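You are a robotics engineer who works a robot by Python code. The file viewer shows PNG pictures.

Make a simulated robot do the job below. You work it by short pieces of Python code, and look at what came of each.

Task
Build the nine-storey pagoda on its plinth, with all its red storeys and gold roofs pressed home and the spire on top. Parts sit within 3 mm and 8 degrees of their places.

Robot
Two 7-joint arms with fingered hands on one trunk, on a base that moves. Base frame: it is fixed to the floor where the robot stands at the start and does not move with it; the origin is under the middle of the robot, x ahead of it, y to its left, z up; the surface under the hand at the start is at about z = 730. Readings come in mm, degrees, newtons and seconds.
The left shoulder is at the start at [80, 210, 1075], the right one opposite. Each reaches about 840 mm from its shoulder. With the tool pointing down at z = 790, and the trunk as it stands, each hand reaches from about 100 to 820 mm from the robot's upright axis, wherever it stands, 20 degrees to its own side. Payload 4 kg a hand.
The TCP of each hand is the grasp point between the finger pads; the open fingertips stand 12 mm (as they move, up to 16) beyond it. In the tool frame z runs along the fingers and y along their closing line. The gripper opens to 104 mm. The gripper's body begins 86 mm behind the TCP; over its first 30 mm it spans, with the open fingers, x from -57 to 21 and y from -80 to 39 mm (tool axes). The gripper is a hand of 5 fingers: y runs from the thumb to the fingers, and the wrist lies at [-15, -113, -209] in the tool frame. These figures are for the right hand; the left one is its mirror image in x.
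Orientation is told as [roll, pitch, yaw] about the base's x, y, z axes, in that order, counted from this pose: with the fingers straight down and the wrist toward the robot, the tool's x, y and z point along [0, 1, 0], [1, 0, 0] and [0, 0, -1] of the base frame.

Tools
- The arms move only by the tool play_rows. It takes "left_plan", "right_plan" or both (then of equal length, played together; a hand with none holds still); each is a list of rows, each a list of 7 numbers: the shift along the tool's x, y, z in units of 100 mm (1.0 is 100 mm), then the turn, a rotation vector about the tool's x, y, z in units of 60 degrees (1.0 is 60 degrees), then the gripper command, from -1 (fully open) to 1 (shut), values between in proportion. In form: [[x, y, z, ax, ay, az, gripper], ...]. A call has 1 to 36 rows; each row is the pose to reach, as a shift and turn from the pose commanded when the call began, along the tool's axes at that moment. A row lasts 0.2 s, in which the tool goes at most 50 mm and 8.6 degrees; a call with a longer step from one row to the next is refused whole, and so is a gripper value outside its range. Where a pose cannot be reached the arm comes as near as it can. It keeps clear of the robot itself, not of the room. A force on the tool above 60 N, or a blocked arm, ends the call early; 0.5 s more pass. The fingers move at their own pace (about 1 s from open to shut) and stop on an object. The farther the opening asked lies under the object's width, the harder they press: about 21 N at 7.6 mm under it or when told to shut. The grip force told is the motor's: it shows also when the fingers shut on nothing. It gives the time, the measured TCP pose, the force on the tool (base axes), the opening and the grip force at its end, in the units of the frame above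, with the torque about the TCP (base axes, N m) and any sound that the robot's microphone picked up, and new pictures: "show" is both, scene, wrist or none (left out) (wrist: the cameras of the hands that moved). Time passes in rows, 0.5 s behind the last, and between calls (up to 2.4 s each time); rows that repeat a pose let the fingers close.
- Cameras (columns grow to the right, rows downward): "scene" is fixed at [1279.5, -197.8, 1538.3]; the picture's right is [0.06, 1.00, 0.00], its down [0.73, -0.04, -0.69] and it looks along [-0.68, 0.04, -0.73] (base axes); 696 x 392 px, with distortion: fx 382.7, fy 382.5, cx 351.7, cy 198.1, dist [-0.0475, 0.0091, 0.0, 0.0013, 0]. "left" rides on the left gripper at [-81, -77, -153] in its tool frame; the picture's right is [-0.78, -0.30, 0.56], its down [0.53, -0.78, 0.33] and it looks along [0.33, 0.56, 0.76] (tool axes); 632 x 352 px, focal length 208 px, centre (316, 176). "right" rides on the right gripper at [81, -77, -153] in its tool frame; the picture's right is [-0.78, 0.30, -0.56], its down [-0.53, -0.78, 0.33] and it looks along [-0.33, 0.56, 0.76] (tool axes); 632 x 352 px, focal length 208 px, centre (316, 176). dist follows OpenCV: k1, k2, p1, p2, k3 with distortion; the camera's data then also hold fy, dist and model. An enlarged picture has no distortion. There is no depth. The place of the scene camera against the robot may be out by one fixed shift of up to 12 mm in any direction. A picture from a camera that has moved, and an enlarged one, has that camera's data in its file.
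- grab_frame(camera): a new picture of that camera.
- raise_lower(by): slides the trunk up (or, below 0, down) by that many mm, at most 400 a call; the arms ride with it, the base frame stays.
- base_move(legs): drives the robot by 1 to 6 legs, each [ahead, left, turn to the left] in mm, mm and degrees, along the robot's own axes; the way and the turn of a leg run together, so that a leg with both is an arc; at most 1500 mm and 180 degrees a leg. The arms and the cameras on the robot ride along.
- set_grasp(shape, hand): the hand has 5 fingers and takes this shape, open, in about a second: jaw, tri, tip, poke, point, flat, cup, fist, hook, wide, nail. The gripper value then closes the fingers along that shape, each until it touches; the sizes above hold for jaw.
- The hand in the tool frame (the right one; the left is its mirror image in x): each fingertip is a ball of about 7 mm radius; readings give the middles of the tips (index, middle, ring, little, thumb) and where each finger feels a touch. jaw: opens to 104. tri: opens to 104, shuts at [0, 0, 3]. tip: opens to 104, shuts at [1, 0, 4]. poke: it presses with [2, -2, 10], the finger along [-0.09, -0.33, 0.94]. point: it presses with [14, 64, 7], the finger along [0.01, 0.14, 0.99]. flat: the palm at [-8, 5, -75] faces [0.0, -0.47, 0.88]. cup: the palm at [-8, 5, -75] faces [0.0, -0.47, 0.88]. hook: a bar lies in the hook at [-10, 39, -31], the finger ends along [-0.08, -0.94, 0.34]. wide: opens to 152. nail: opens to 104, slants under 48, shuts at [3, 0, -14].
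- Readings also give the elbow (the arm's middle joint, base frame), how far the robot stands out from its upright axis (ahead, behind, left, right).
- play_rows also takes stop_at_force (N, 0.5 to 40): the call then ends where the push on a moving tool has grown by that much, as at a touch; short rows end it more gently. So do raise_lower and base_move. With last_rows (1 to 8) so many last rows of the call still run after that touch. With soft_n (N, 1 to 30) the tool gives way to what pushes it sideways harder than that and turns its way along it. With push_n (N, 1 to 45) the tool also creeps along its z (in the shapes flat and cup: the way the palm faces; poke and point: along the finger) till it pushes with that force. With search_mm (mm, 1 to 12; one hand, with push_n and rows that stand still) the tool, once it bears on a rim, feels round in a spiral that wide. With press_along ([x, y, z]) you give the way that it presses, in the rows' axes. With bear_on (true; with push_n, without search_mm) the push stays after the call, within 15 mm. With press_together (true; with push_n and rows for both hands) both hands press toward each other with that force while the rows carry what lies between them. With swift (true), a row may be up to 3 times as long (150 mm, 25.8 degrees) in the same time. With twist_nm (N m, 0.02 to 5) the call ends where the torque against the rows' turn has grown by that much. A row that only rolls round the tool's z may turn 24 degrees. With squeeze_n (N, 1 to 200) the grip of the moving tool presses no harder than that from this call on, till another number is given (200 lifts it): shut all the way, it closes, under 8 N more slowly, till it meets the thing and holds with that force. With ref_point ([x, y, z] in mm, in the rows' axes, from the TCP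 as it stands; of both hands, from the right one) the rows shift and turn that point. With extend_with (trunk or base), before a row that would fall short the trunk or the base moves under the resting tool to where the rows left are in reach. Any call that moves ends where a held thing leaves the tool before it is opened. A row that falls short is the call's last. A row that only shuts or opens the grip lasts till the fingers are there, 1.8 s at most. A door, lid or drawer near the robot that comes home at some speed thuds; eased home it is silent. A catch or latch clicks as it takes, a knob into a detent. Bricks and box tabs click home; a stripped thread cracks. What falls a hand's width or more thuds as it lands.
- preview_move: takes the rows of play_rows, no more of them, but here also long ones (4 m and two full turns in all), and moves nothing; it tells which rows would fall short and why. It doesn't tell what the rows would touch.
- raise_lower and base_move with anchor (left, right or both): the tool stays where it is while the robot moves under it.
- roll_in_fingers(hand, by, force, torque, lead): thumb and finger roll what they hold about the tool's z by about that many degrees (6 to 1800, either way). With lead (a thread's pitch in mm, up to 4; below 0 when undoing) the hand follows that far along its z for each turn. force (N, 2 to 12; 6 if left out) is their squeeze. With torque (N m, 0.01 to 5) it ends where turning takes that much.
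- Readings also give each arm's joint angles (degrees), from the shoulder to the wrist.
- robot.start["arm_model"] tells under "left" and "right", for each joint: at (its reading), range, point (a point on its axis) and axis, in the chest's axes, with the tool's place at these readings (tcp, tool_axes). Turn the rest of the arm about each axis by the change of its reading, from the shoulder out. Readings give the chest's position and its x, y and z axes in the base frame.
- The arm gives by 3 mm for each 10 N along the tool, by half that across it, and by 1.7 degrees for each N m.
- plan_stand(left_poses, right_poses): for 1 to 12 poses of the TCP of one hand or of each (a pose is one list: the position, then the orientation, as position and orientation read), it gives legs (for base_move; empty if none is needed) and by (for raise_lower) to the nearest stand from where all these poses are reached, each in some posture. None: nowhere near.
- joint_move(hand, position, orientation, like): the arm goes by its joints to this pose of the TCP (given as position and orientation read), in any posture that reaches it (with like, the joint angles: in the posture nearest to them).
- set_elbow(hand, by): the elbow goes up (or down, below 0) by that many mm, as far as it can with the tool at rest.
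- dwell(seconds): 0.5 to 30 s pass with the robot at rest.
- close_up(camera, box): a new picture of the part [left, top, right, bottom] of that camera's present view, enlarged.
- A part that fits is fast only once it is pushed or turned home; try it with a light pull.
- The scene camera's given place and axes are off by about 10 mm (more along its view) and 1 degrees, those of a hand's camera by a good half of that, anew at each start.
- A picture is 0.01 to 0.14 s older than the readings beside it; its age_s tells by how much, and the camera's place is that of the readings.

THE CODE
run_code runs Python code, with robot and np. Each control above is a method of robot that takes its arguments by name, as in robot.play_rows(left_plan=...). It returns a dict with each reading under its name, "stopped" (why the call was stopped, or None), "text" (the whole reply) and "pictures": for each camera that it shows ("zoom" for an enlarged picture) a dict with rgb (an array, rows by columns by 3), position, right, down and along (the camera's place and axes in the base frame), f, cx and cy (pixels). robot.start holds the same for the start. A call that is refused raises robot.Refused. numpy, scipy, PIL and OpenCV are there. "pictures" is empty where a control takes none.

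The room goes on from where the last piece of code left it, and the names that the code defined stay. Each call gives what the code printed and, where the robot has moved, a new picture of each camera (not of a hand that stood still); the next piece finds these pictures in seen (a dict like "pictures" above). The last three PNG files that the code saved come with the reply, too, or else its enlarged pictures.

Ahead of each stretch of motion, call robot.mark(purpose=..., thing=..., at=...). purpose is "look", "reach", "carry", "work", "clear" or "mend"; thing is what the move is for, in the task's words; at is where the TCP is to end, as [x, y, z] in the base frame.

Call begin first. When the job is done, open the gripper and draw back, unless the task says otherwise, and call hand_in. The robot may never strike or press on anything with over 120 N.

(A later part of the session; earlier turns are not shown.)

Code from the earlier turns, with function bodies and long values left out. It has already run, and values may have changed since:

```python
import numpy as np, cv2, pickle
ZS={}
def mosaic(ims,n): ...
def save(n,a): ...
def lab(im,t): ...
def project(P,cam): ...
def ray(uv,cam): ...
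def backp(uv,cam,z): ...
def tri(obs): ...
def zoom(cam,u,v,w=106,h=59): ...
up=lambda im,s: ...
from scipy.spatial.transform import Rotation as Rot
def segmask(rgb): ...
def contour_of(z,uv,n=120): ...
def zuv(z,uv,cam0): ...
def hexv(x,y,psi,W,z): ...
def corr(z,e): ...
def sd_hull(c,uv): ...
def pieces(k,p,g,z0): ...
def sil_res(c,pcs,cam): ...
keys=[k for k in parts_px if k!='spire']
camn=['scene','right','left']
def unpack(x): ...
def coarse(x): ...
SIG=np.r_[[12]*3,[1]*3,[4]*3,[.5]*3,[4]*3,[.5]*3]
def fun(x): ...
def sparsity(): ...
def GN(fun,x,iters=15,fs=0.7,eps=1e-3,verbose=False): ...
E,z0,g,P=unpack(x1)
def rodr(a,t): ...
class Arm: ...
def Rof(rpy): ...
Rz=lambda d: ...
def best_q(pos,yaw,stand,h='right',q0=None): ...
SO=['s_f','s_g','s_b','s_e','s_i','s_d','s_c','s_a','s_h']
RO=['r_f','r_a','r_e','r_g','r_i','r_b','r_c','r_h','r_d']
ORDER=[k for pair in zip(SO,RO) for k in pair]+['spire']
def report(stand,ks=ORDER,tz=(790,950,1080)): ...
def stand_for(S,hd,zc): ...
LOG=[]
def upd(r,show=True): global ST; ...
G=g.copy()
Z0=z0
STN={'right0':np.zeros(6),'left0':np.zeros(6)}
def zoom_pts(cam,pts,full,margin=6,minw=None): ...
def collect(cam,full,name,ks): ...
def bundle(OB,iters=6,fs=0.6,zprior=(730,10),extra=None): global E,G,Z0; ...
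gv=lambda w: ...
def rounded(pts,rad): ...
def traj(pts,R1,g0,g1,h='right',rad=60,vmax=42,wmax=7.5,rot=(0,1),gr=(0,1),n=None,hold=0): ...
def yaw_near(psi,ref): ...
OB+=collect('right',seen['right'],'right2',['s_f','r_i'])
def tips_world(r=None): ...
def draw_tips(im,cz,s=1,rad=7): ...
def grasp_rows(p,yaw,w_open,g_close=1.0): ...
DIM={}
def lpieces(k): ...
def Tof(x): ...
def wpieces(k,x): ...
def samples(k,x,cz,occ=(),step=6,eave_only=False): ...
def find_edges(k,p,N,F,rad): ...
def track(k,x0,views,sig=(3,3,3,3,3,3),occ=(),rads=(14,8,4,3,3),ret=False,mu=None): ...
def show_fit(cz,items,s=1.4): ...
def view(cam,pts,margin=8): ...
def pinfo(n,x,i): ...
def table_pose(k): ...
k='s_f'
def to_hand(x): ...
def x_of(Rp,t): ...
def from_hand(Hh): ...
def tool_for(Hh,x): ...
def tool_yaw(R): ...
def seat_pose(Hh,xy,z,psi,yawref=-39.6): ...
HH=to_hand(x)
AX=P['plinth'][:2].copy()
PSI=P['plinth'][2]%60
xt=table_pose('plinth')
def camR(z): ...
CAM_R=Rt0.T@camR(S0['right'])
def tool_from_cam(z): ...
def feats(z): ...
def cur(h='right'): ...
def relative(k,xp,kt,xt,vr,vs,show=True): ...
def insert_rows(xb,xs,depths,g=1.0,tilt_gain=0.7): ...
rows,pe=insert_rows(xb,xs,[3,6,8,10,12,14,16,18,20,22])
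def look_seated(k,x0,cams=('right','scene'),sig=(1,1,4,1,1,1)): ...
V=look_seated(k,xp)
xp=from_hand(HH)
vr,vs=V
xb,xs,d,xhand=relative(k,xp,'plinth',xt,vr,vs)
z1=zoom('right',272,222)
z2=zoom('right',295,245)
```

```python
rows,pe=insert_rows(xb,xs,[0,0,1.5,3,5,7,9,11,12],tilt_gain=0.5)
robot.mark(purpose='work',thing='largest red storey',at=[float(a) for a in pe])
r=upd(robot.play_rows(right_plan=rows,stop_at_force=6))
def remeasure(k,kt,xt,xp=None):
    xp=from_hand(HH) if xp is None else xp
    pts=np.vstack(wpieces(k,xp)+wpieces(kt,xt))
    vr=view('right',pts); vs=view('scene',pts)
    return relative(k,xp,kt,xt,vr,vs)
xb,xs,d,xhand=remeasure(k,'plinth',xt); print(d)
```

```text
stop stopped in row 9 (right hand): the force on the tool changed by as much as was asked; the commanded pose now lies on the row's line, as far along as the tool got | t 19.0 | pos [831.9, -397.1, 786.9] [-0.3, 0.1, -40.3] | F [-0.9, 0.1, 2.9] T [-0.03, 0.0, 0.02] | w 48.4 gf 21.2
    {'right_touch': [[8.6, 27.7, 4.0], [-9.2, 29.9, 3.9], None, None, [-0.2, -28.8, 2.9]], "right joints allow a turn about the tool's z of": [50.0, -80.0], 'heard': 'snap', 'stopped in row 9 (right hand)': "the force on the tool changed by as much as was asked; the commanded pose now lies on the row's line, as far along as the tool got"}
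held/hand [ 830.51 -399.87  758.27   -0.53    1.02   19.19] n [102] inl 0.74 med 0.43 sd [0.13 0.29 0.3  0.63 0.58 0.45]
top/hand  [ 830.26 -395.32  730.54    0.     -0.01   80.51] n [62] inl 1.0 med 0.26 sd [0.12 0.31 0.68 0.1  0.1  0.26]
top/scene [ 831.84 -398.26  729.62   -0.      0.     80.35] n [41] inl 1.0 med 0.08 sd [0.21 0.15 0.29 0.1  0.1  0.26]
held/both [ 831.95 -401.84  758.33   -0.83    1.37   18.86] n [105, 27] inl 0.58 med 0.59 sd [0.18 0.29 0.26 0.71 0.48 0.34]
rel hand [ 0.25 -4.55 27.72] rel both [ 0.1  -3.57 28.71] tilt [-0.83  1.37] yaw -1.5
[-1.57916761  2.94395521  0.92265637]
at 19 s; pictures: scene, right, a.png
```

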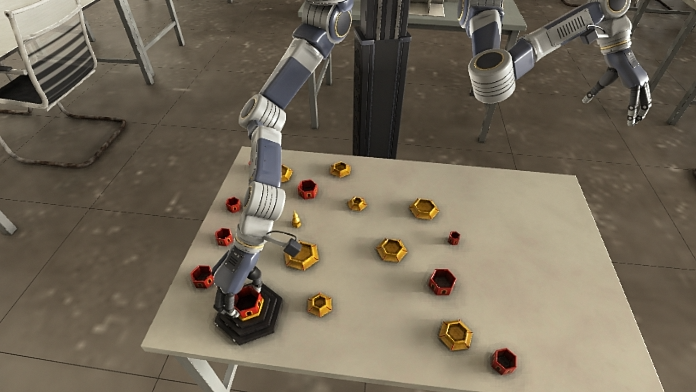

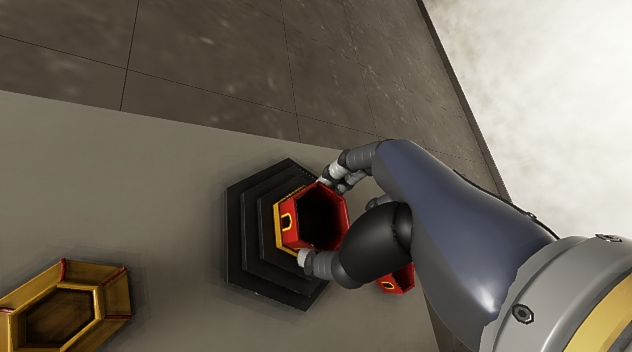

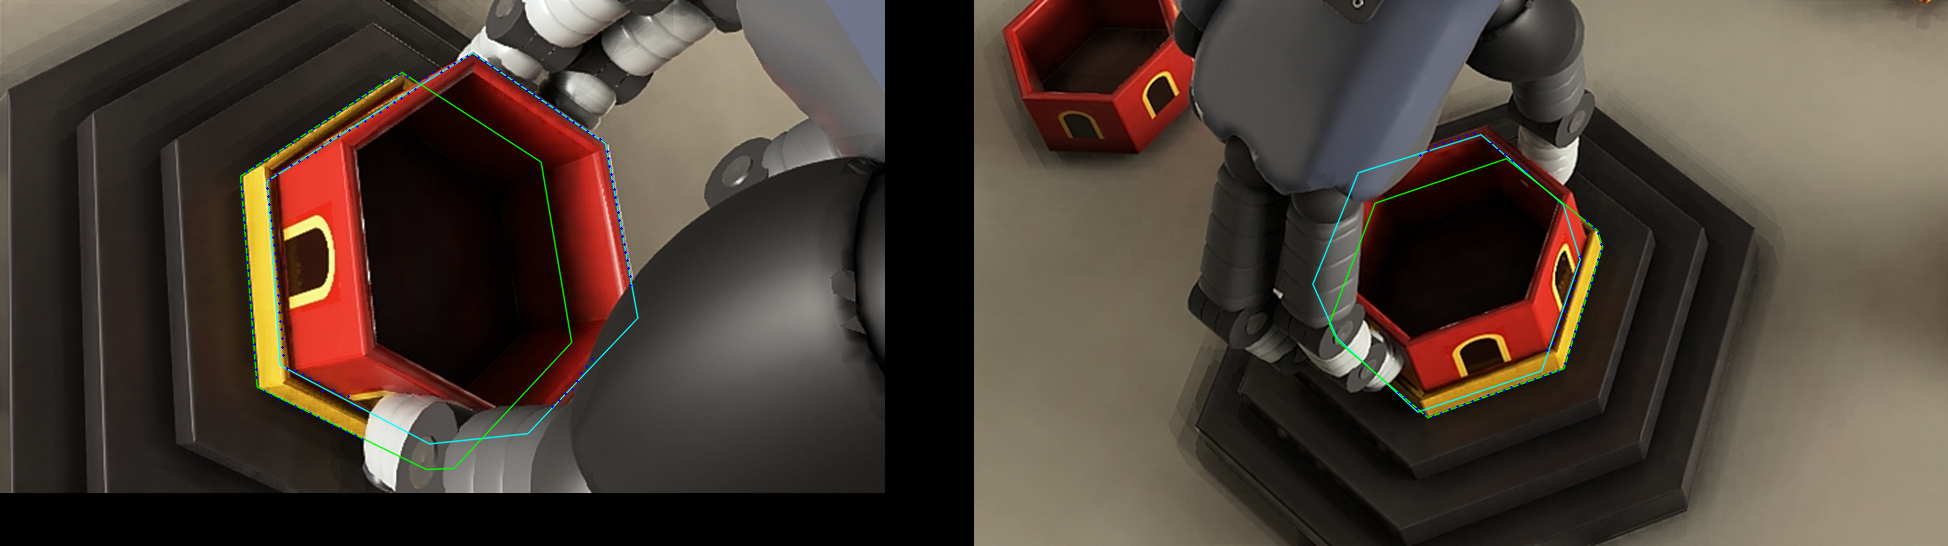

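```python
import inspect
def add_track_obs(k,cz,name,occ=()):
    x,i=track(k,table_pose(k),[cz],occ=occ,sig=(3,3,2,.05,.05,1 if k=='plinth' else 3))
    raw=dict(cz['raw']); raw['rgb']=cz['rgb']; pinfo(k,x-table_pose(k),i)
    if i['inl']>0.6 and i['n'][0]>25:
        OB.append(dict(k=k,cam='right',z=raw,c=i['M'][0][3],st=name)); STN.setdefault(name,np.zeros(6))
    return x,i
seat1=np.r_[AX,Z0+32,0,0,PSI]
add_track_obs('plinth',V[0],'right3',occ=wpieces('s_f',seat1+[0,0,8,0,0,0]))
add_track_obs('plinth',view('right',np.vstack(wpieces('plinth',xt))),'right4',occ=[hexv(*AX,PSI,58,Z0+z) for z in (41,63)])
add_track_obs('r_f',view('right',np.vstack(wpieces('r_f',table_pose('r_f')))),'right4')
STSIG=np.array([.9,.9,.9,.08,.08,.08])
def bundle(OB,iters=5,fs=0.6,zprior=(730,10),quiet=False):
    global E,Z0,G
    blocks={('E',c):E[c].copy() for c in camn}; blocks['z']=np.array([Z0]); blocks['g']=G.copy()
    for k in keys: blocks[('P',k)]=P[k].copy()
    for s in STN: blocks[('S',s)]=STN[s].copy()
    off={};n=0
    for b,v in blocks.items(): off[b]=slice(n,n+len(v)); n+=len(v)
    x=np.concatenate(list(blocks.values()))
    def res(o,x):
        e=x[off[('E',o['cam'])]]+(x[off[('S',o['st'])]] if o['st'] else 0)
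        return sil_res(o['c'],pieces(o['k'],x[off[('P',o['k'])]],x[off['g']],x[off['z']][0]),corr(o['z'],e))
    for it in range(iters):
        f=fs if it>=2 else 4.
        H=np.zeros((n,n));b=np.zeros(n)
        for o in OB:
            r=res(o,x); ar=np.arange(n)
            idx=np.r_[ar[off[('E',o['cam'])]],ar[off['z']],ar[off['g']],ar[off[('P',o['k'])]]]
            J=[]
            for i in idx:
                y=x.copy();y[i]+=1e-3;J.append((res(o,y)-r)/1e-3)
            J=np.stack(J,1)
            if o['st']: idx=np.r_[idx,ar[off[('S',o['st'])]]]; J=np.hstack([J,J[:,:6]])
            w=0.25/(1+(r/f)**2)
            H[np.ix_(idx,idx)]+=J.T@(J*w[:,None]); b[idx]+=J.T@(w*r)
        def prior(sl,mu,sg):
            i=np.arange(n)[sl]; H[i,i]+=1/np.asarray(sg)**2; b[i]+=(x[i]-mu)/np.asarray(sg)**2
        prior(slice(0,18),0,SIG); prior(off['z'],*zprior)
        for s in STN: prior(off[('S',s)],0,STSIG)
        for k in keys:
            if k[:2]=='r_': prior(slice(off[('P',k)].start+4,off[('P',k)].stop),x[off[('P',k)]][3]-22,0.5)
        x=x-np.linalg.solve(H+1e-6*np.eye(n),b)
    sd=np.sqrt(np.diag(np.linalg.inv(H+1e-6*np.eye(n))))
    E={c:x[off[('E',c)]] for c in camn}; Z0=x[off['z']][0]; G=x[off['g']]
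    for k in keys: P[k]=x[off[('P',k)]]
    for s in STN: STN[s]=x[off[('S',s)]]
    for c in camn[:2]: print(c,E[c].round(2),sd[off[('E',c)]].round(2))
    print('z0',round(Z0,2),sd[off['z']].round(2),'G',G.round(2))
    if not quiet:
        for s in STN: print(s,STN[s].round(2))
    print('med',np.median([np.median(abs(res(o,x))) for o in OB]).round(2),'plinth',P['plinth'].round(1),'s_f',P['s_f'].round(1))
bundle(OB,8)
print('mount error in tool axes',CAM_R@E['right'][:3])
print([ (l['right_position']) for l in LOG[-3:]])
```

```text
plinth [-0.23  2.84  2.31  0.   -0.    0.04] n [58] inl 0.98 med 0.15 sd [0.1  0.33 0.82 0.05 0.05 0.29]
plinth [-1.55  3.49  1.97  0.   -0.    0.04] n [63] inl 1.0 med 0.1 sd [0.09 0.3  0.7  0.05 0.05 0.25]
Traceback (most recent call last):
  File "code26", line 12, in <module>
    add_track_obs('r_f',view('right',np.vstack(wpieces('r_f',table_pose('r_f')))),'right4')
    ~~~~~~~~~~~~~^^^^^^^^^^^^^^^^^^^^^^^^^^^^^^^^^^^^^^^^^^^^^^^^^^^^^^^^^^^^^^^^^^^^^^^^^^
  File "code26", line 4, in add_track_obs
    x,i=track(k,table_pose(k),[cz],occ=occ,sig=(3,3,2,.05,.05,1 if k=='plinth' else 3))
        ~~~~~^^^^^^^^^^^^^^^^^^^^^^^^^^^^^^^^^^^^^^^^^^^^^^^^^^^^^^^^^^^^^^^^^^^^^^^^^^
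  File "code19", line 67, in track
    r=res(x); J=np.stack([(res(x+1e-3*np.eye(6)[i])-r)/1e-3 for i in range(6)],1); w=0.6/(1+(r/fs)**2)**1.5
  File "code19", line 65, in res
    R,t=Tof(x); return np.concatenate([np.sum((project(X@R.T+t,cz)-q)*N,1) for cz,X,N,q in M])
                       ~~~~~~~~~~~~~~^^^^^^^^^^^^^^^^^^^^^^^^^^^^^^^^^^^^^^^^^^^^^^^^^^^^^^^^^
ValueError: need at least one array to concatenate
at 19 s; pictures: 168_zoom.png, 170_zoom.png
```

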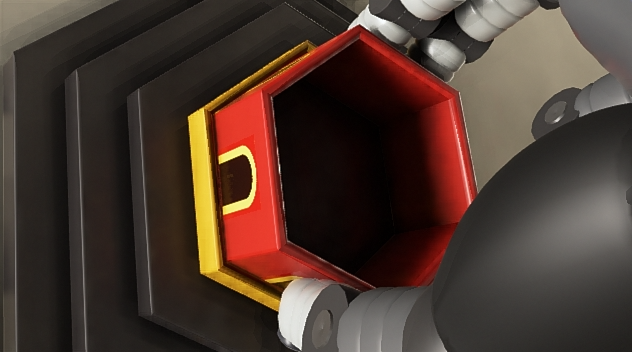

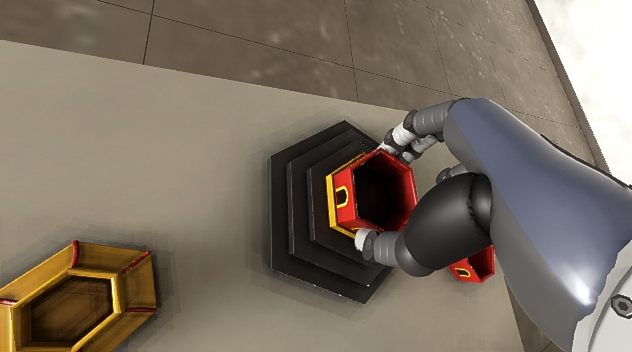

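```python
add_track_obs('r_h',view('right',np.vstack(wpieces('r_h',table_pose('r_h')))),'right4')
STSIG=np.array([.9,.9,.9,.08,.08,.08])
def bundle(OB,iters=5,fs=0.6,zprior=(730,10),quiet=False):
    global E,Z0,G
    blocks={('E',c):E[c].copy() for c in camn}; blocks['z']=np.array([Z0]); blocks['g']=G.copy()
    for k in keys: blocks[('P',k)]=P[k].copy()
    for s in STN: blocks[('S',s)]=STN[s].copy()
    off={};n=0
    for b,v in blocks.items(): off[b]=slice(n,n+len(v)); n+=len(v)
    x=np.concatenate(list(blocks.values()))
    def res(o,x):
        e=x[off[('E',o['cam'])]]+(x[off[('S',o['st'])]] if o['st'] else 0)
        return sil_res(o['c'],pieces(o['k'],x[off[('P',o['k'])]],x[off['g']],x[off['z']][0]),corr(o['z'],e))
    for it in range(iters):
        f=fs if it>=2 else 4.
        H=np.zeros((n,n));b=np.zeros(n)
        for o in OB:
            r=res(o,x); ar=np.arange(n)
            idx=np.r_[ar[off[('E',o['cam'])]],ar[off['z']],ar[off['g']],ar[off[('P',o['k'])]]]
            J=[]
            for i in idx:
                y=x.copy();y[i]+=1e-3;J.append((res(o,y)-r)/1e-3)
            J=np.stack(J,1)
            if o['st']: idx=np.r_[idx,ar[off[('S',o['st'])]]]; J=np.hstack([J,J[:,:6]])
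            w=0.25/(1+(r/f)**2)
            H[np.ix_(idx,idx)]+=J.T@(J*w[:,None]); b[idx]+=J.T@(w*r)
        def prior(sl,mu,sg):
            i=np.arange(n)[sl]; H[i,i]+=1/np.asarray(sg)**2; b[i]+=(x[i]-mu)/np.asarray(sg)**2
        prior(slice(0,18),0,SIG); prior(off['z'],*zprior)
        for s in STN: prior(off[('S',s)],0,STSIG)
        for k in keys:
            if k[:2]=='r_': prior(slice(off[('P',k)].start+4,off[('P',k)].stop),x[off[('P',k)]][3]-22,0.5)
        x=x-np.linalg.solve(H+1e-6*np.eye(n),b)
    sd=np.sqrt(np.diag(np.linalg.inv(H+1e-6*np.eye(n))))
    E={c:x[off[('E',c)]] for c in camn}; Z0=x[off['z']][0]; G=x[off['g']]
    for k in keys: P[k]=x[off[('P',k)]]
    for s in STN: STN[s]=x[off[('S',s)]]
    for c in camn[:2]: print(c,E[c].round(2),sd[off[('E',c)]].round(2))
    print('z0',round(Z0,2),sd[off['z']].round(2),'G',G.round(2))
    if not quiet:
        for s in STN: print(s,STN[s].round(2))
    print('med',np.median([np.median(abs(res(o,x))) for o in OB]).round(2),'plinth',P['plinth'].round(1),'s_f',P['s_f'].round(1))
bundle(OB,8)
print('mount error in tool axes',CAM_R@E['right'][:3])
```

```text
r_h [-1.75  2.89  1.21  0.   -0.    0.1 ] n [109] inl 1.0 med 0.2 sd [0.05 0.06 0.3  0.05 0.05 0.24]
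scene [  7.66 -14.7   12.43   0.95  -0.26  -1.14] [1.44 2.06 2.46 0.02 0.05 0.06]
right [-4.2  -3.27  2.    0.28 -0.13  0.18] [1.79 1.39 2.16 0.07 0.07 0.07]
z0 730.43 [2.78] G [ 5.96  0.15 19.94  8.78]
right0 [ 0.02 -0.17  0.47  0.01  0.01  0.04]
left0 [0.52 0.14 0.17 0.01 0.01 0.05]
right1 [-0.4  -0.06 -0.5  -0.01 -0.05 -0.06]
left1 [-0.63 -0.52 -0.09  0.   -0.02 -0.05]
right2 [ 0.28 -0.04 -0.78  0.03  0.01 -0.01]
right3 [-0.16  0.7   0.17 -0.02 -0.   -0.  ]
right4 [ 0.04 -0.59  0.74  0.    0.03  0.03]
med 0.22 plinth [ 833.4 -395.9   80.5   64.    40.2] s_f [ 854.6 -120.    64.    57.9   31.1]
mount error in tool axes [4.34524388 2.40311197 2.77275225]
at 19 s; pictures: 172_zoom.png
```

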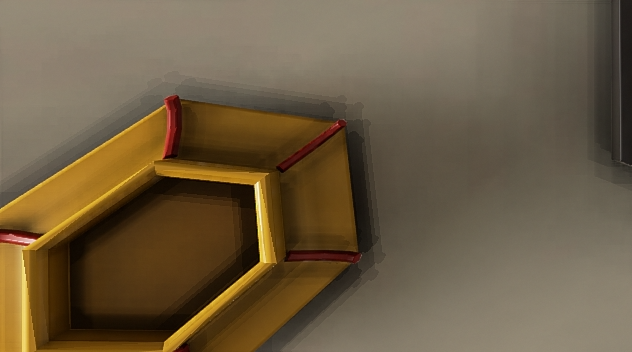

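```python
AX=P['plinth'][:2].copy(); PSI=P['plinth'][2]%60
print(ST['right_fingertips'])
ims=[]
for cam,T in (('right',tips_world()[[0,1]]),('right',tips_world()[[4]]),('scene',tips_world()[[0,1,4]])):
    v=view(cam,T,margin=12); s=1.5 if cam=='right' else 3
    im=up(v['rgb'],s).copy(); draw_tips(im,v,s)
    ims.append(im if cam=='right' else im[200:950,450:1500])
save('a.png',mosaic(ims,2))
```

```text
[[8.4, 33.0, 3.7], [-8.4, 35.2, 4.0], [-25.1, -4.0, -64.8], [-36.8, -6.4, -71.1], [0.1, -33.5, 3.2]]
at 19 s; pictures: none, as the robot has not moved
```

View /workdir/runs/start0/a.png

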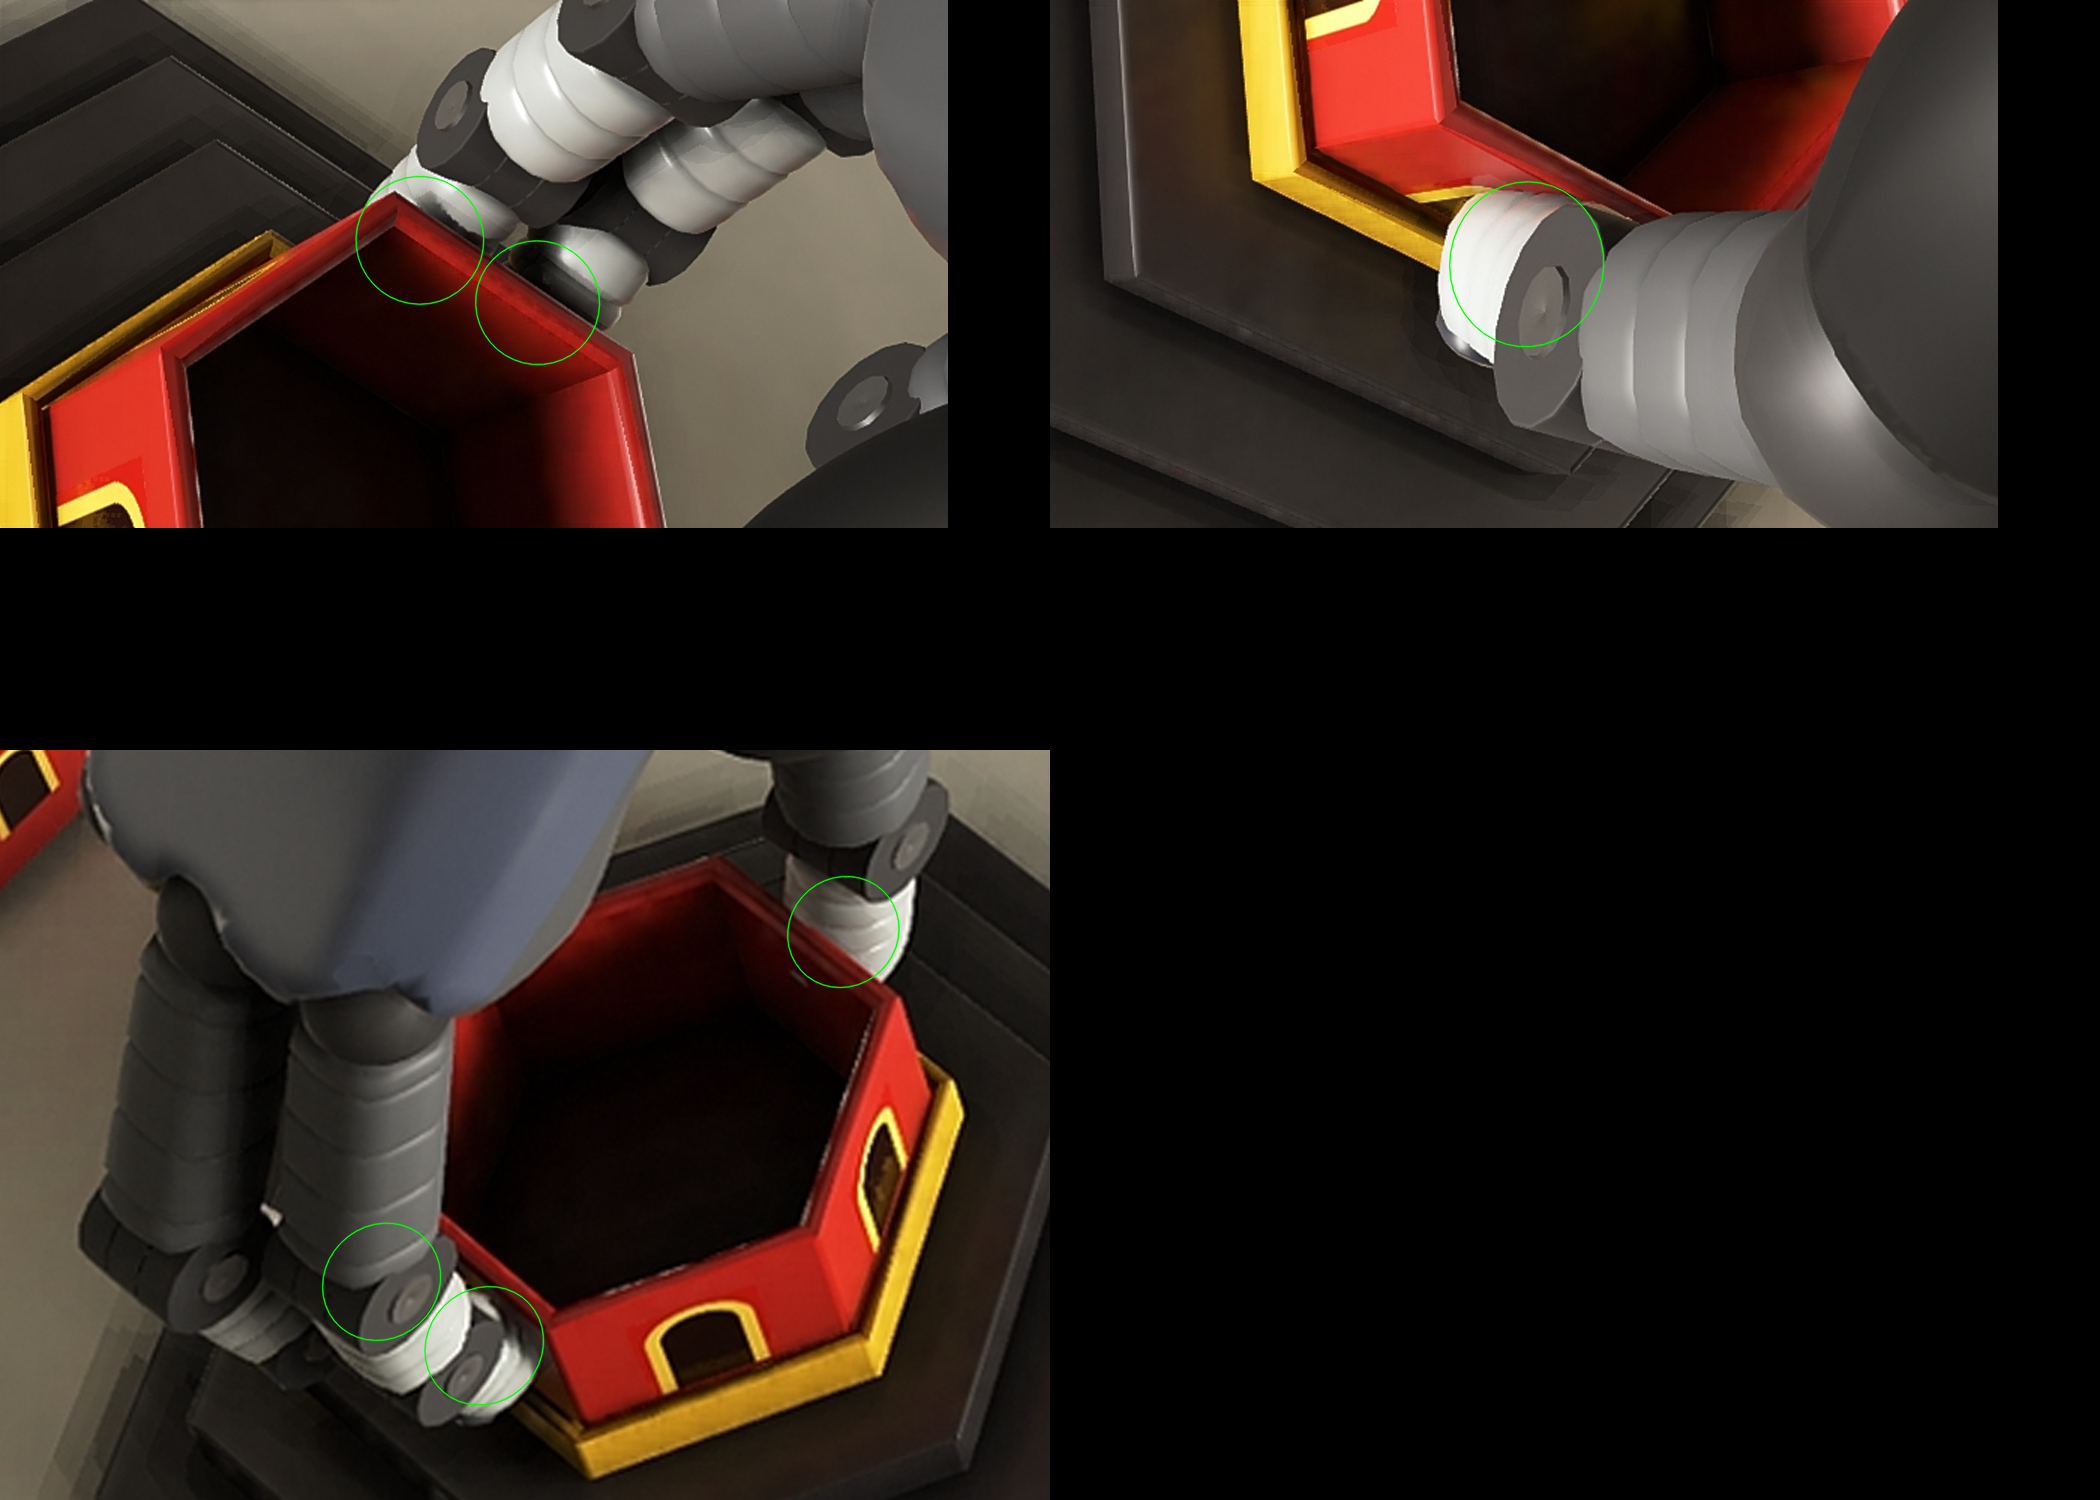

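```python
def hit(uv,cz,n,p0):
    d=ray(uv,cz); return cz['position']+d*((p0-cz['position'])@n)/(d@n)
n=Rz(PSI+120)@[1,0,0]
X=hit((415.7,141.7),v,n,np.r_[AX,0]+n*26.6); print('thumb mark',X.round(1),'tip read',tips_world()[4].round(1))
p,R=cur(); print('tool',p.round(1),ST['right_position'],'mark in tool',(R.T@(X-p)).round(1))
_lp=lpieces
SEATED=set()
def lpieces(k):
    if k[:2]=='s_' and k in SEATED:
        d=DIM[k]; return [np.vstack([hexv(0,0,0,d['W'],9.3),hexv(0,0,0,d['W'],d['H'])])]
    if k=='plinth': return [np.vstack([hexv(0,0,0,64,31.6),hexv(0,0,0,64,40.2)])]
    return _lp(k)
SEATED.add('s_f')
x,i=track('s_f',np.r_[AX,Z0+32,0,0,PSI],[v],sig=(.1,.1,2,.1,.1,1),rads=(6,4,3)); pinfo('seated',x-np.r_[AX,Z0,0,0,PSI],i)
save('a.png',show_fit(v,[('s_f',x,i)],2))
```

```text
thumb mark [ 811.2 -381.1  781.5] tip read [ 806.4 -375.4  783.8]
tool [ 831.3 -396.6  788.4] [831.9, -397.1, 786.9] mark in tool [ -1.1 -25.4   6.8]
seated [ 0.    0.   31.71 -0.    0.   -0.24] n [48] inl 0.5 med 1.0 sd [0.1  0.09 0.33 0.1  0.1  0.61]
at 19 s; pictures: a.png
```

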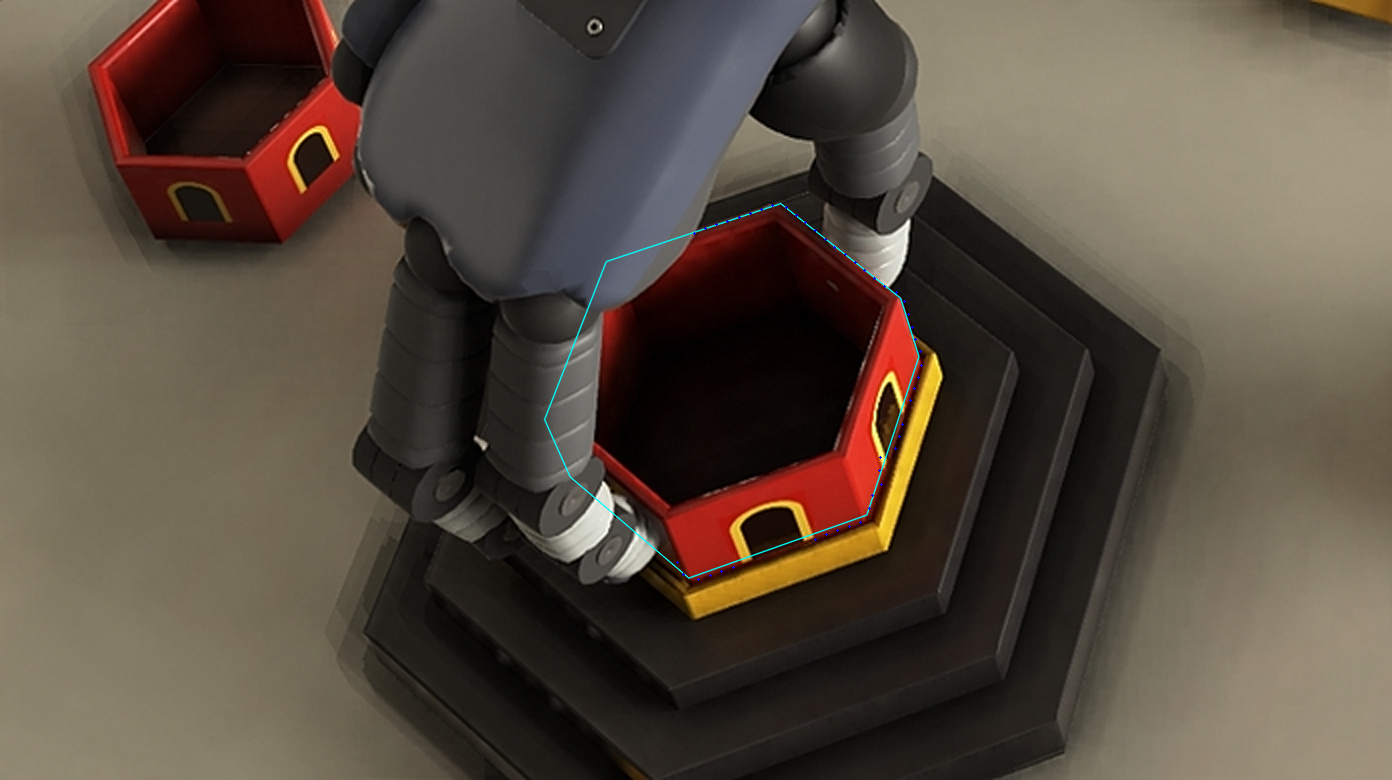

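```python
ZSEAT={}; z=32.0
for s_,r_ in zip(SO,RO):
    ZSEAT[s_]=z; z+=DIM[s_]['H']; ZSEAT[r_]=z-6.0; z+=6.0
ZSEAT['spire']=z
DIM['spire']=dict(W=22,H=14)
def seat(k): return table_pose('plinth') if k=='plinth' else np.r_[AX,Z0+ZSEAT[k],0,0,PSI]
def height(k): return DIM[k]['H'] if k[:2]=='s_' else (20 if k[:2]=='r_' else 62)
def gripw(k): return DIM[k]['W'] if k[:2]!='r_' else DIM[k]['Wc']
DONE=['s_f']; DOFF=np.zeros(3)
def cur(h='right'):
    if h=='left': return np.array(ST[h+'_position'],float),Rof(ST[h+'_orientation'])
    p,R=tool_from_cam(robot.grab_frame(camera='right')['pictures']['right']); return p-DOFF,R
def play(rows,**kw):
    global DOFF
    r=robot.play_rows(right_plan=rows,**kw); DOFF=np.zeros(3)
    ex={k:v for k,v in r.items() if k not in robot.start and 'joints allow' not in k and not k.startswith('stopped in')}
    upd(r,False); print('>',len(rows),'rows; stop:',(r['stopped'] or '')[:90],'| t',r['time'],'pos',r['right_position'],r['right_orientation'],'F',r['right_wrist_force'],'w',r['right_grip_width'],'gf',r['right_gripper_force'],'q',r['right_joint angles'],'\n ',ex)
    return r
_samples=samples
def samples(k,x,cz,occ=(),step=6,eave_only=False):
    X,N=_samples(k,x,cz,occ,step,eave_only)
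    if k[:2]=='s_' and k in SEATED and len(X): ok=X[:,2]>10.5; X,N=X[ok],N[ok]
    return X,N
def hand_spheres(w):
    h=w/2
    return np.array([[0,h+7,3,9],[0,-h-7,3,9],[9,h+7,3,8],[-9,h+7,3,8],[0,h+22,-15,16],[0,h+28,-38,18],[0,-h-12,-18,13],[0,-50,-55,22],[-32,38,-42,18],[-32,5,-52,14],[0,45,-70,22],[-17,-5,-105,45],[-15,-55,-145,45],[-15,-113,-209,58],[81,-77,-153,30]])
def obstacles(skip=()):
    O=[('plinth',*AX,82,Z0,Z0+32)]
    for k in ORDER:
        if k in skip: continue
        R=DIM[k]['W']/np.sqrt(3)
        if k in DONE:
            z=Z0+ZSEAT[k]
            O+=[(k,*AX,R,z,z+height(k))] if k[:2]!='r_' else [(k,*AX,R+1,z+6,z+9),(k,*AX,DIM[k]['Wc']/np.sqrt(3),z,z+20)]
        else: O.append((k,P[k][0],P[k][1],R,Z0,Z0+height(k)))
    return O
def clearance(rows,w,skip=(),held=None,first=0,last=0):
    p0,Rs=cur(); S=hand_spheres(w); O=obstacles(skip); out={}
    if held is not None:
        k,Hh=held; r=DIM[k]['W']/np.sqrt(3); a=np.radians(np.arange(0,360,30))
        S=np.vstack([S,np.c_[r*np.cos(a),r*np.sin(a),np.full(12,Hh[1][2]),np.zeros(12)],[0,0,Hh[1][2],0]])
    A=np.vstack([np.zeros(7),rows]); idx=np.arange(first,len(A)-1-last+1e-9,0.25)
    for u in idx:
        a=np.array([np.interp(u,np.arange(len(A)),A[:,j]) for j in range(6)])
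        p=p0+Rs@a[:3]*100; R=Rs@Rot.from_rotvec(np.radians(a[3:]*60)).as_matrix(); C=S[:,:3]@R.T+p
        for (k,x,y,r,za,zb) in O:
            dr=np.maximum(0,np.hypot(C[:,0]-x,C[:,1]-y)-r); dz=np.maximum(0,np.maximum(za-C[:,2],C[:,2]-zb))
            d=np.hypot(dr,dz)-S[:,3]; j=d.argmin()
            if d[j]<out.get(k,(1e9,))[0]: out[k]=(round(float(d[j])),float(u),int(j))
    return sorted(out.items(),key=lambda a:a[1][0])[:3]
def grasp_z(k):  # TCP height over the part's bottom
    return 22.5 if k[:2]=='r_' else min(25.0,DIM[k]['H']-3.0)
def open_w(k): return gripw(k)+(16 if k[:2]=='r_' else 20)
def preview(rows,**kw):
    t=robot.preview_move(right_plan=rows,**kw)['text']; return '\n'.join(l for l in t.split('\n') if 'fingertips' not in l)[:600]
def plan_reach(kprev,k,yawref,via=None,lift=48,pre=42):
    p,R=cur(); yw=yaw_near(P[k][2],yawref); tg=np.r_[P[k][:2],Z0+grasp_z(k)+pre]
    a=p+[0,0,lift]; dv=tg-a; u=np.r_[dv[:2],0]/np.linalg.norm(dv[:2])
    pts=[a]; rad=[22]
    if via is not None: pts+=[np.array(v,float) for v in via]; rad+=[120]*len(via)
    elif a[2]>tg[2]+90: pts.append(a+u*min(130,0.6*np.linalg.norm(dv[:2]))); rad.append(100)
    pts+=[tg+[0,0,25],tg]; rad.append(60)
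    g0=gv(gripw(kprev)+16)
    rows=traj(pts,Rof([0,0,yw]),g0,gv(open_w(k)),rad=rad,rot=(0.2,0.95),gr=(0.3,0.8))
    print(k,'yaw',round(yw,1),'rows',len(rows),'clear',clearance(rows,max(gripw(kprev)+16,open_w(k)),first=2.5),preview(rows))
    return dict(k=k,kprev=kprev,rows=rows,g0=g0,tg=tg,yw=yw,up=a)
def do_reach(pl,name,prevname,**kw):
    robot.mark(purpose='clear',thing=prevname,at=[float(a) for a in pl['up']])
    play([[0,0,0,0,0,0,pl['g0']]])
    robot.mark(purpose='reach',thing=name,at=[float(a) for a in pl['tg']])
    return play(pl['rows'],**kw)
pl_=plan_reach('s_f','r_f',-30)
```

```text
r_f yaw -20.4 rows 9 clear [('s_f', (21, 2.5, 0)), ('r_f', (32, 9.0, 0)), ('plinth', (51, 5.75, 0))] every row is in reach
at 19 s; pictures: scene
```

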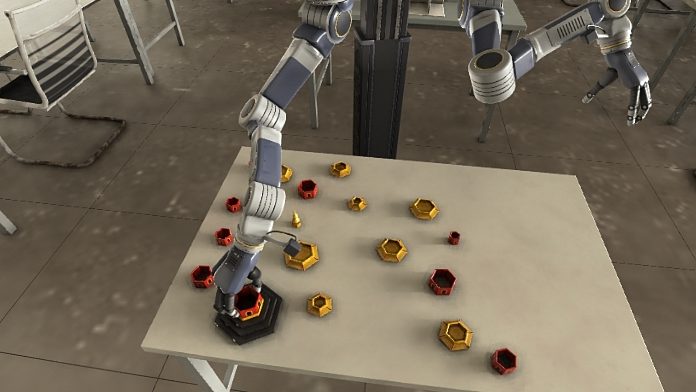

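```python
def check_seated(k,show=True):
    x0=seat(k); v=view('scene',np.vstack(wpieces(k,x0)),margin=10)
    x,i=track(k,x0,[v],sig=(.15,.15,3,.1,.1,1),rads=(8,4,3)); pinfo('seated(z only) '+k,x-x0,i)
    x2,i2=track(k,x0,[v],sig=(2,2,.3,1,1,1),rads=(8,4,3)); pinfo('seated(xy,tilt)',x2-x0,i2)
    return show_fit(v,[(k,x,i)])
def localize(k,name=None):
    global DOFF
    x0=table_pose(k); v=view('right',np.vstack(wpieces(k,x0)),margin=10)
    x,i=track(k,x0,[v],sig=(3,3,1.5,.1,.1,2),rads=(20,10,4,3,3)); pinfo('on table '+k,x-x0,i)
    DOFF=x[:3]-x0[:3]
    if name and i['inl']>0.75:
        raw=dict(v['raw']); raw['rgb']=v['rgb']; OB.append(dict(k=k,cam='right',z=raw,c=i['M'][0][3],st=name)); STN.setdefault(name,np.zeros(6))
    return show_fit(v,[(k,x,i)])
r=do_reach(pl_,'largest gold roof','largest red storey'); print(r['right_fingertips'])
save('a.png',mosaic([localize('r_f','pre_r_f'),check_seated('s_f')],2)); print(cur()[0],pl_['tg'])
```

```text
> 1 rows; stop:  | t 20.5 pos [832.3, -397.9, 787.1] [-0.3, 0.1, -40.2] F [0.0, 1.1, -1.0] w 75.8 gf 0.1 q [49.8, 55.4, -61.2, 53.3, 17.6, -64.0, 52.3] 
  {'left_mean force': [-0.04, 0.05, 0.07], 'right_mean force': [-0.07, 0.03, 1.17]}
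> 9 rows; stop:  | t 22.8 pos [680.9, -286.2, 794.0] [0.0, 0.4, -20.3] F [-0.2, -0.7, 0.7] w 77.1 gf 0.1 q [79.4, 32.8, -80.7, 100.6, 10.4, -74.9, 39.3] 
  {}
[[8.4, 45.0, 4.4], [-9.4, 45.1, 4.5], [-25.0, -7.1, -54.9], [-36.5, -7.9, -62.4], [0.0, -45.9, 2.9]]
on table r_f [-0.03  0.17 -1.25  0.03  0.01 -0.06] n [97] inl 1.0 med 0.16 sd [0.08 0.13 0.32 0.1  0.1  0.22]
seated(z only) s_f [ 0.    0.01  0.8  -0.   -0.01  0.06] n [51] inl 0.92 med 0.57 sd [0.14 0.12 0.37 0.1  0.1  0.62]
seated(xy,tilt) [-0.34 -0.2   0.02  0.02 -0.53  0.08] n [51] inl 0.92 med 0.5 sd [0.36 0.34 0.3  0.86 0.83 0.63]
[ 681.20399187 -286.37053351  794.81862781] [ 679.84102164 -285.70839595  794.93224506]
at 23 s; pictures: scene, right, a.png
```

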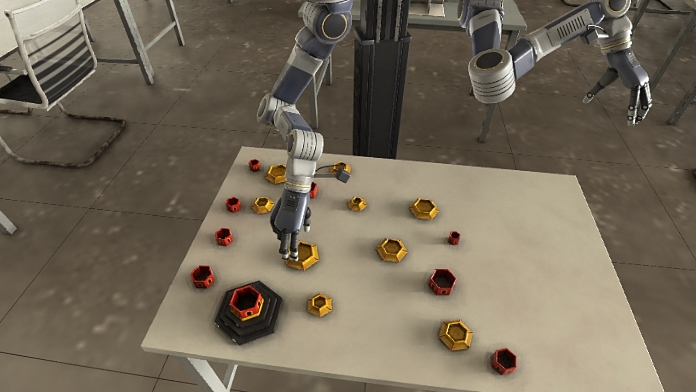

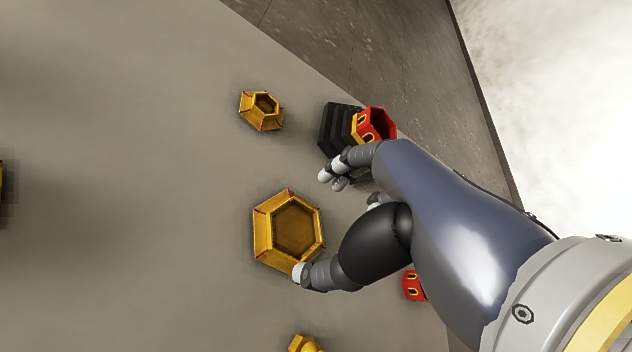

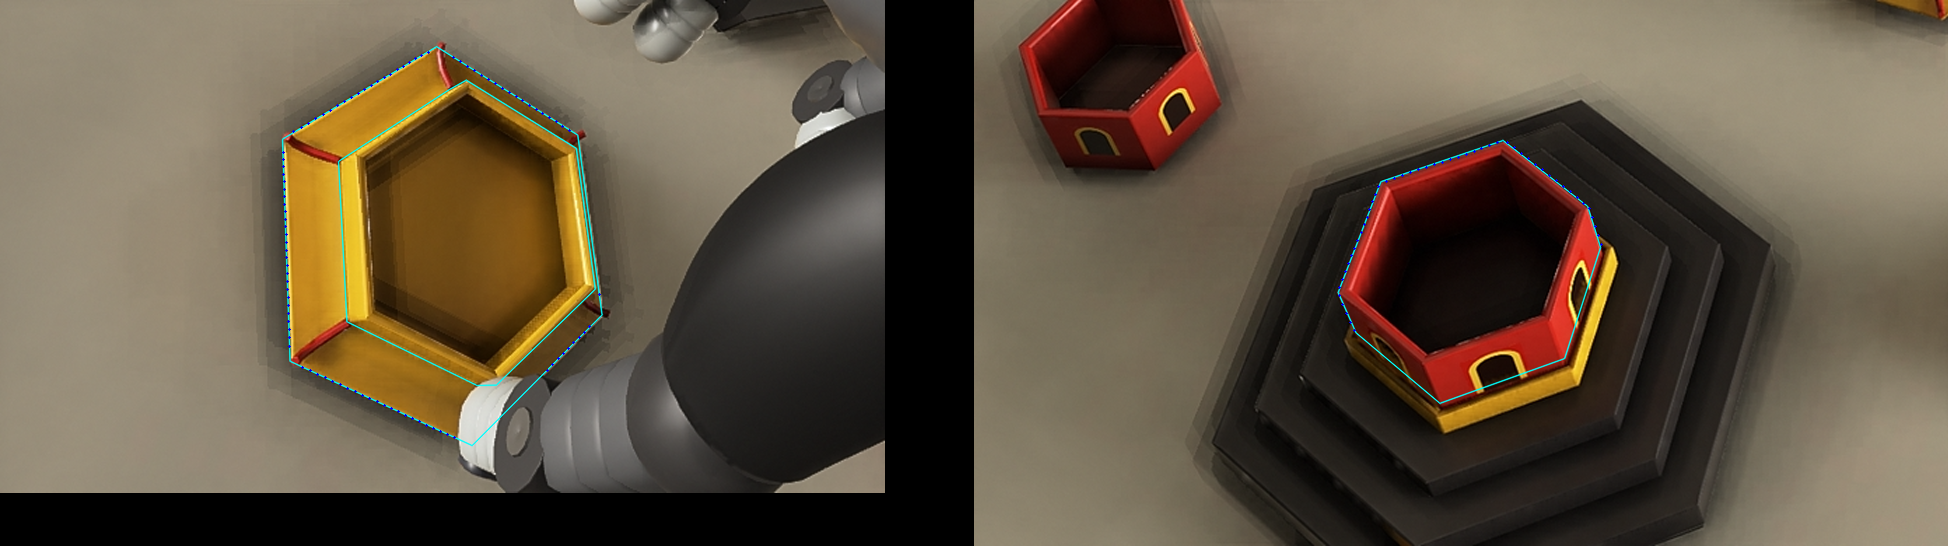

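```python
def do_grasp(pl,name,dz=0):
    global HH,DOFF
    k=pl['k']; tg=np.r_[P[k][:2],Z0+grasp_z(k)+dz]-Rof([0,0,pl['yw']])@[0,0.4,0]
    rows=traj([tg],Rof([0,0,pl['yw']]),gv(open_w(k)),gv(open_w(k)),vmax=18)
    rows+=[rows[-1][:6]+[1.0]]
    robot.mark(purpose='reach',thing=name,at=[float(a) for a in tg])
    r=play(rows); print('  tips',[r['right_fingertips'][j] for j in (0,1,4)])
    return inhand(k)
def inhand(k):
    global HH,DOFF
    x0=table_pose(k); pts=np.vstack(wpieces(k,x0)); vr=view('right',pts,10); vs=view('scene',pts,10)
    xh,ih=track(k,x0,[vr],sig=(3,3,2,1,1,2),rads=(20,10,4,3,3)); pinfo('hand ',xh-x0,ih)
    xs,i_s=track(k,x0,[vs],sig=(1.5,1.5,.3,.5,.5,2),rads=(6,4,3)); pinfo('scene',xs-x0,i_s)
    DOFF=np.zeros(3); HH=to_hand(xh); DOFF=xh[:3]-xs[:3]
    print('in hand',HH[1].round(2),'d',DOFF.round(2))
    save('a.png',mosaic([show_fit(vr,[(k,xh,ih)]),show_fit(vs,[(k,xs,i_s)])],2))
do_grasp(pl_,'largest gold roof')
```

```text
> 5 rows; stop:  | t 25.3 pos [679.7, -285.8, 752.4] [0.2, -0.1, -20.4] F [-0.1, 0.8, 0.7] w 53.6 gf 21.1 q [83.4, 28.7, -85.5, 96.3, 6.4, -67.7, 39.2] 
  {'right_touch': [[9.8, 29.4, 5.0], [-8.1, 29.8, 6.0], None, None, [0.3, -30.7, 3.1]]}
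  tips [[8.7, 33.7, 4.0], [-9.6, 34.1, 4.0], [1.8, -34.9, 2.9]]
hand  [-1.13  1.04  0.74  0.62  0.17 -0.73] n [77] inl 0.97 med 0.09 sd [0.22 0.28 0.45 0.4  0.54 0.32]
scene [-1.39  0.99  0.03 -0.05 -0.09 -0.42] n [44] inl 0.98 med 0.08 sd [0.33 0.17 0.3  0.42 0.4  0.49]
in hand [ 0.05 -0.74 22.71] d [0.25 0.05 0.71]
at 25 s; pictures: scene, right, a.png
```

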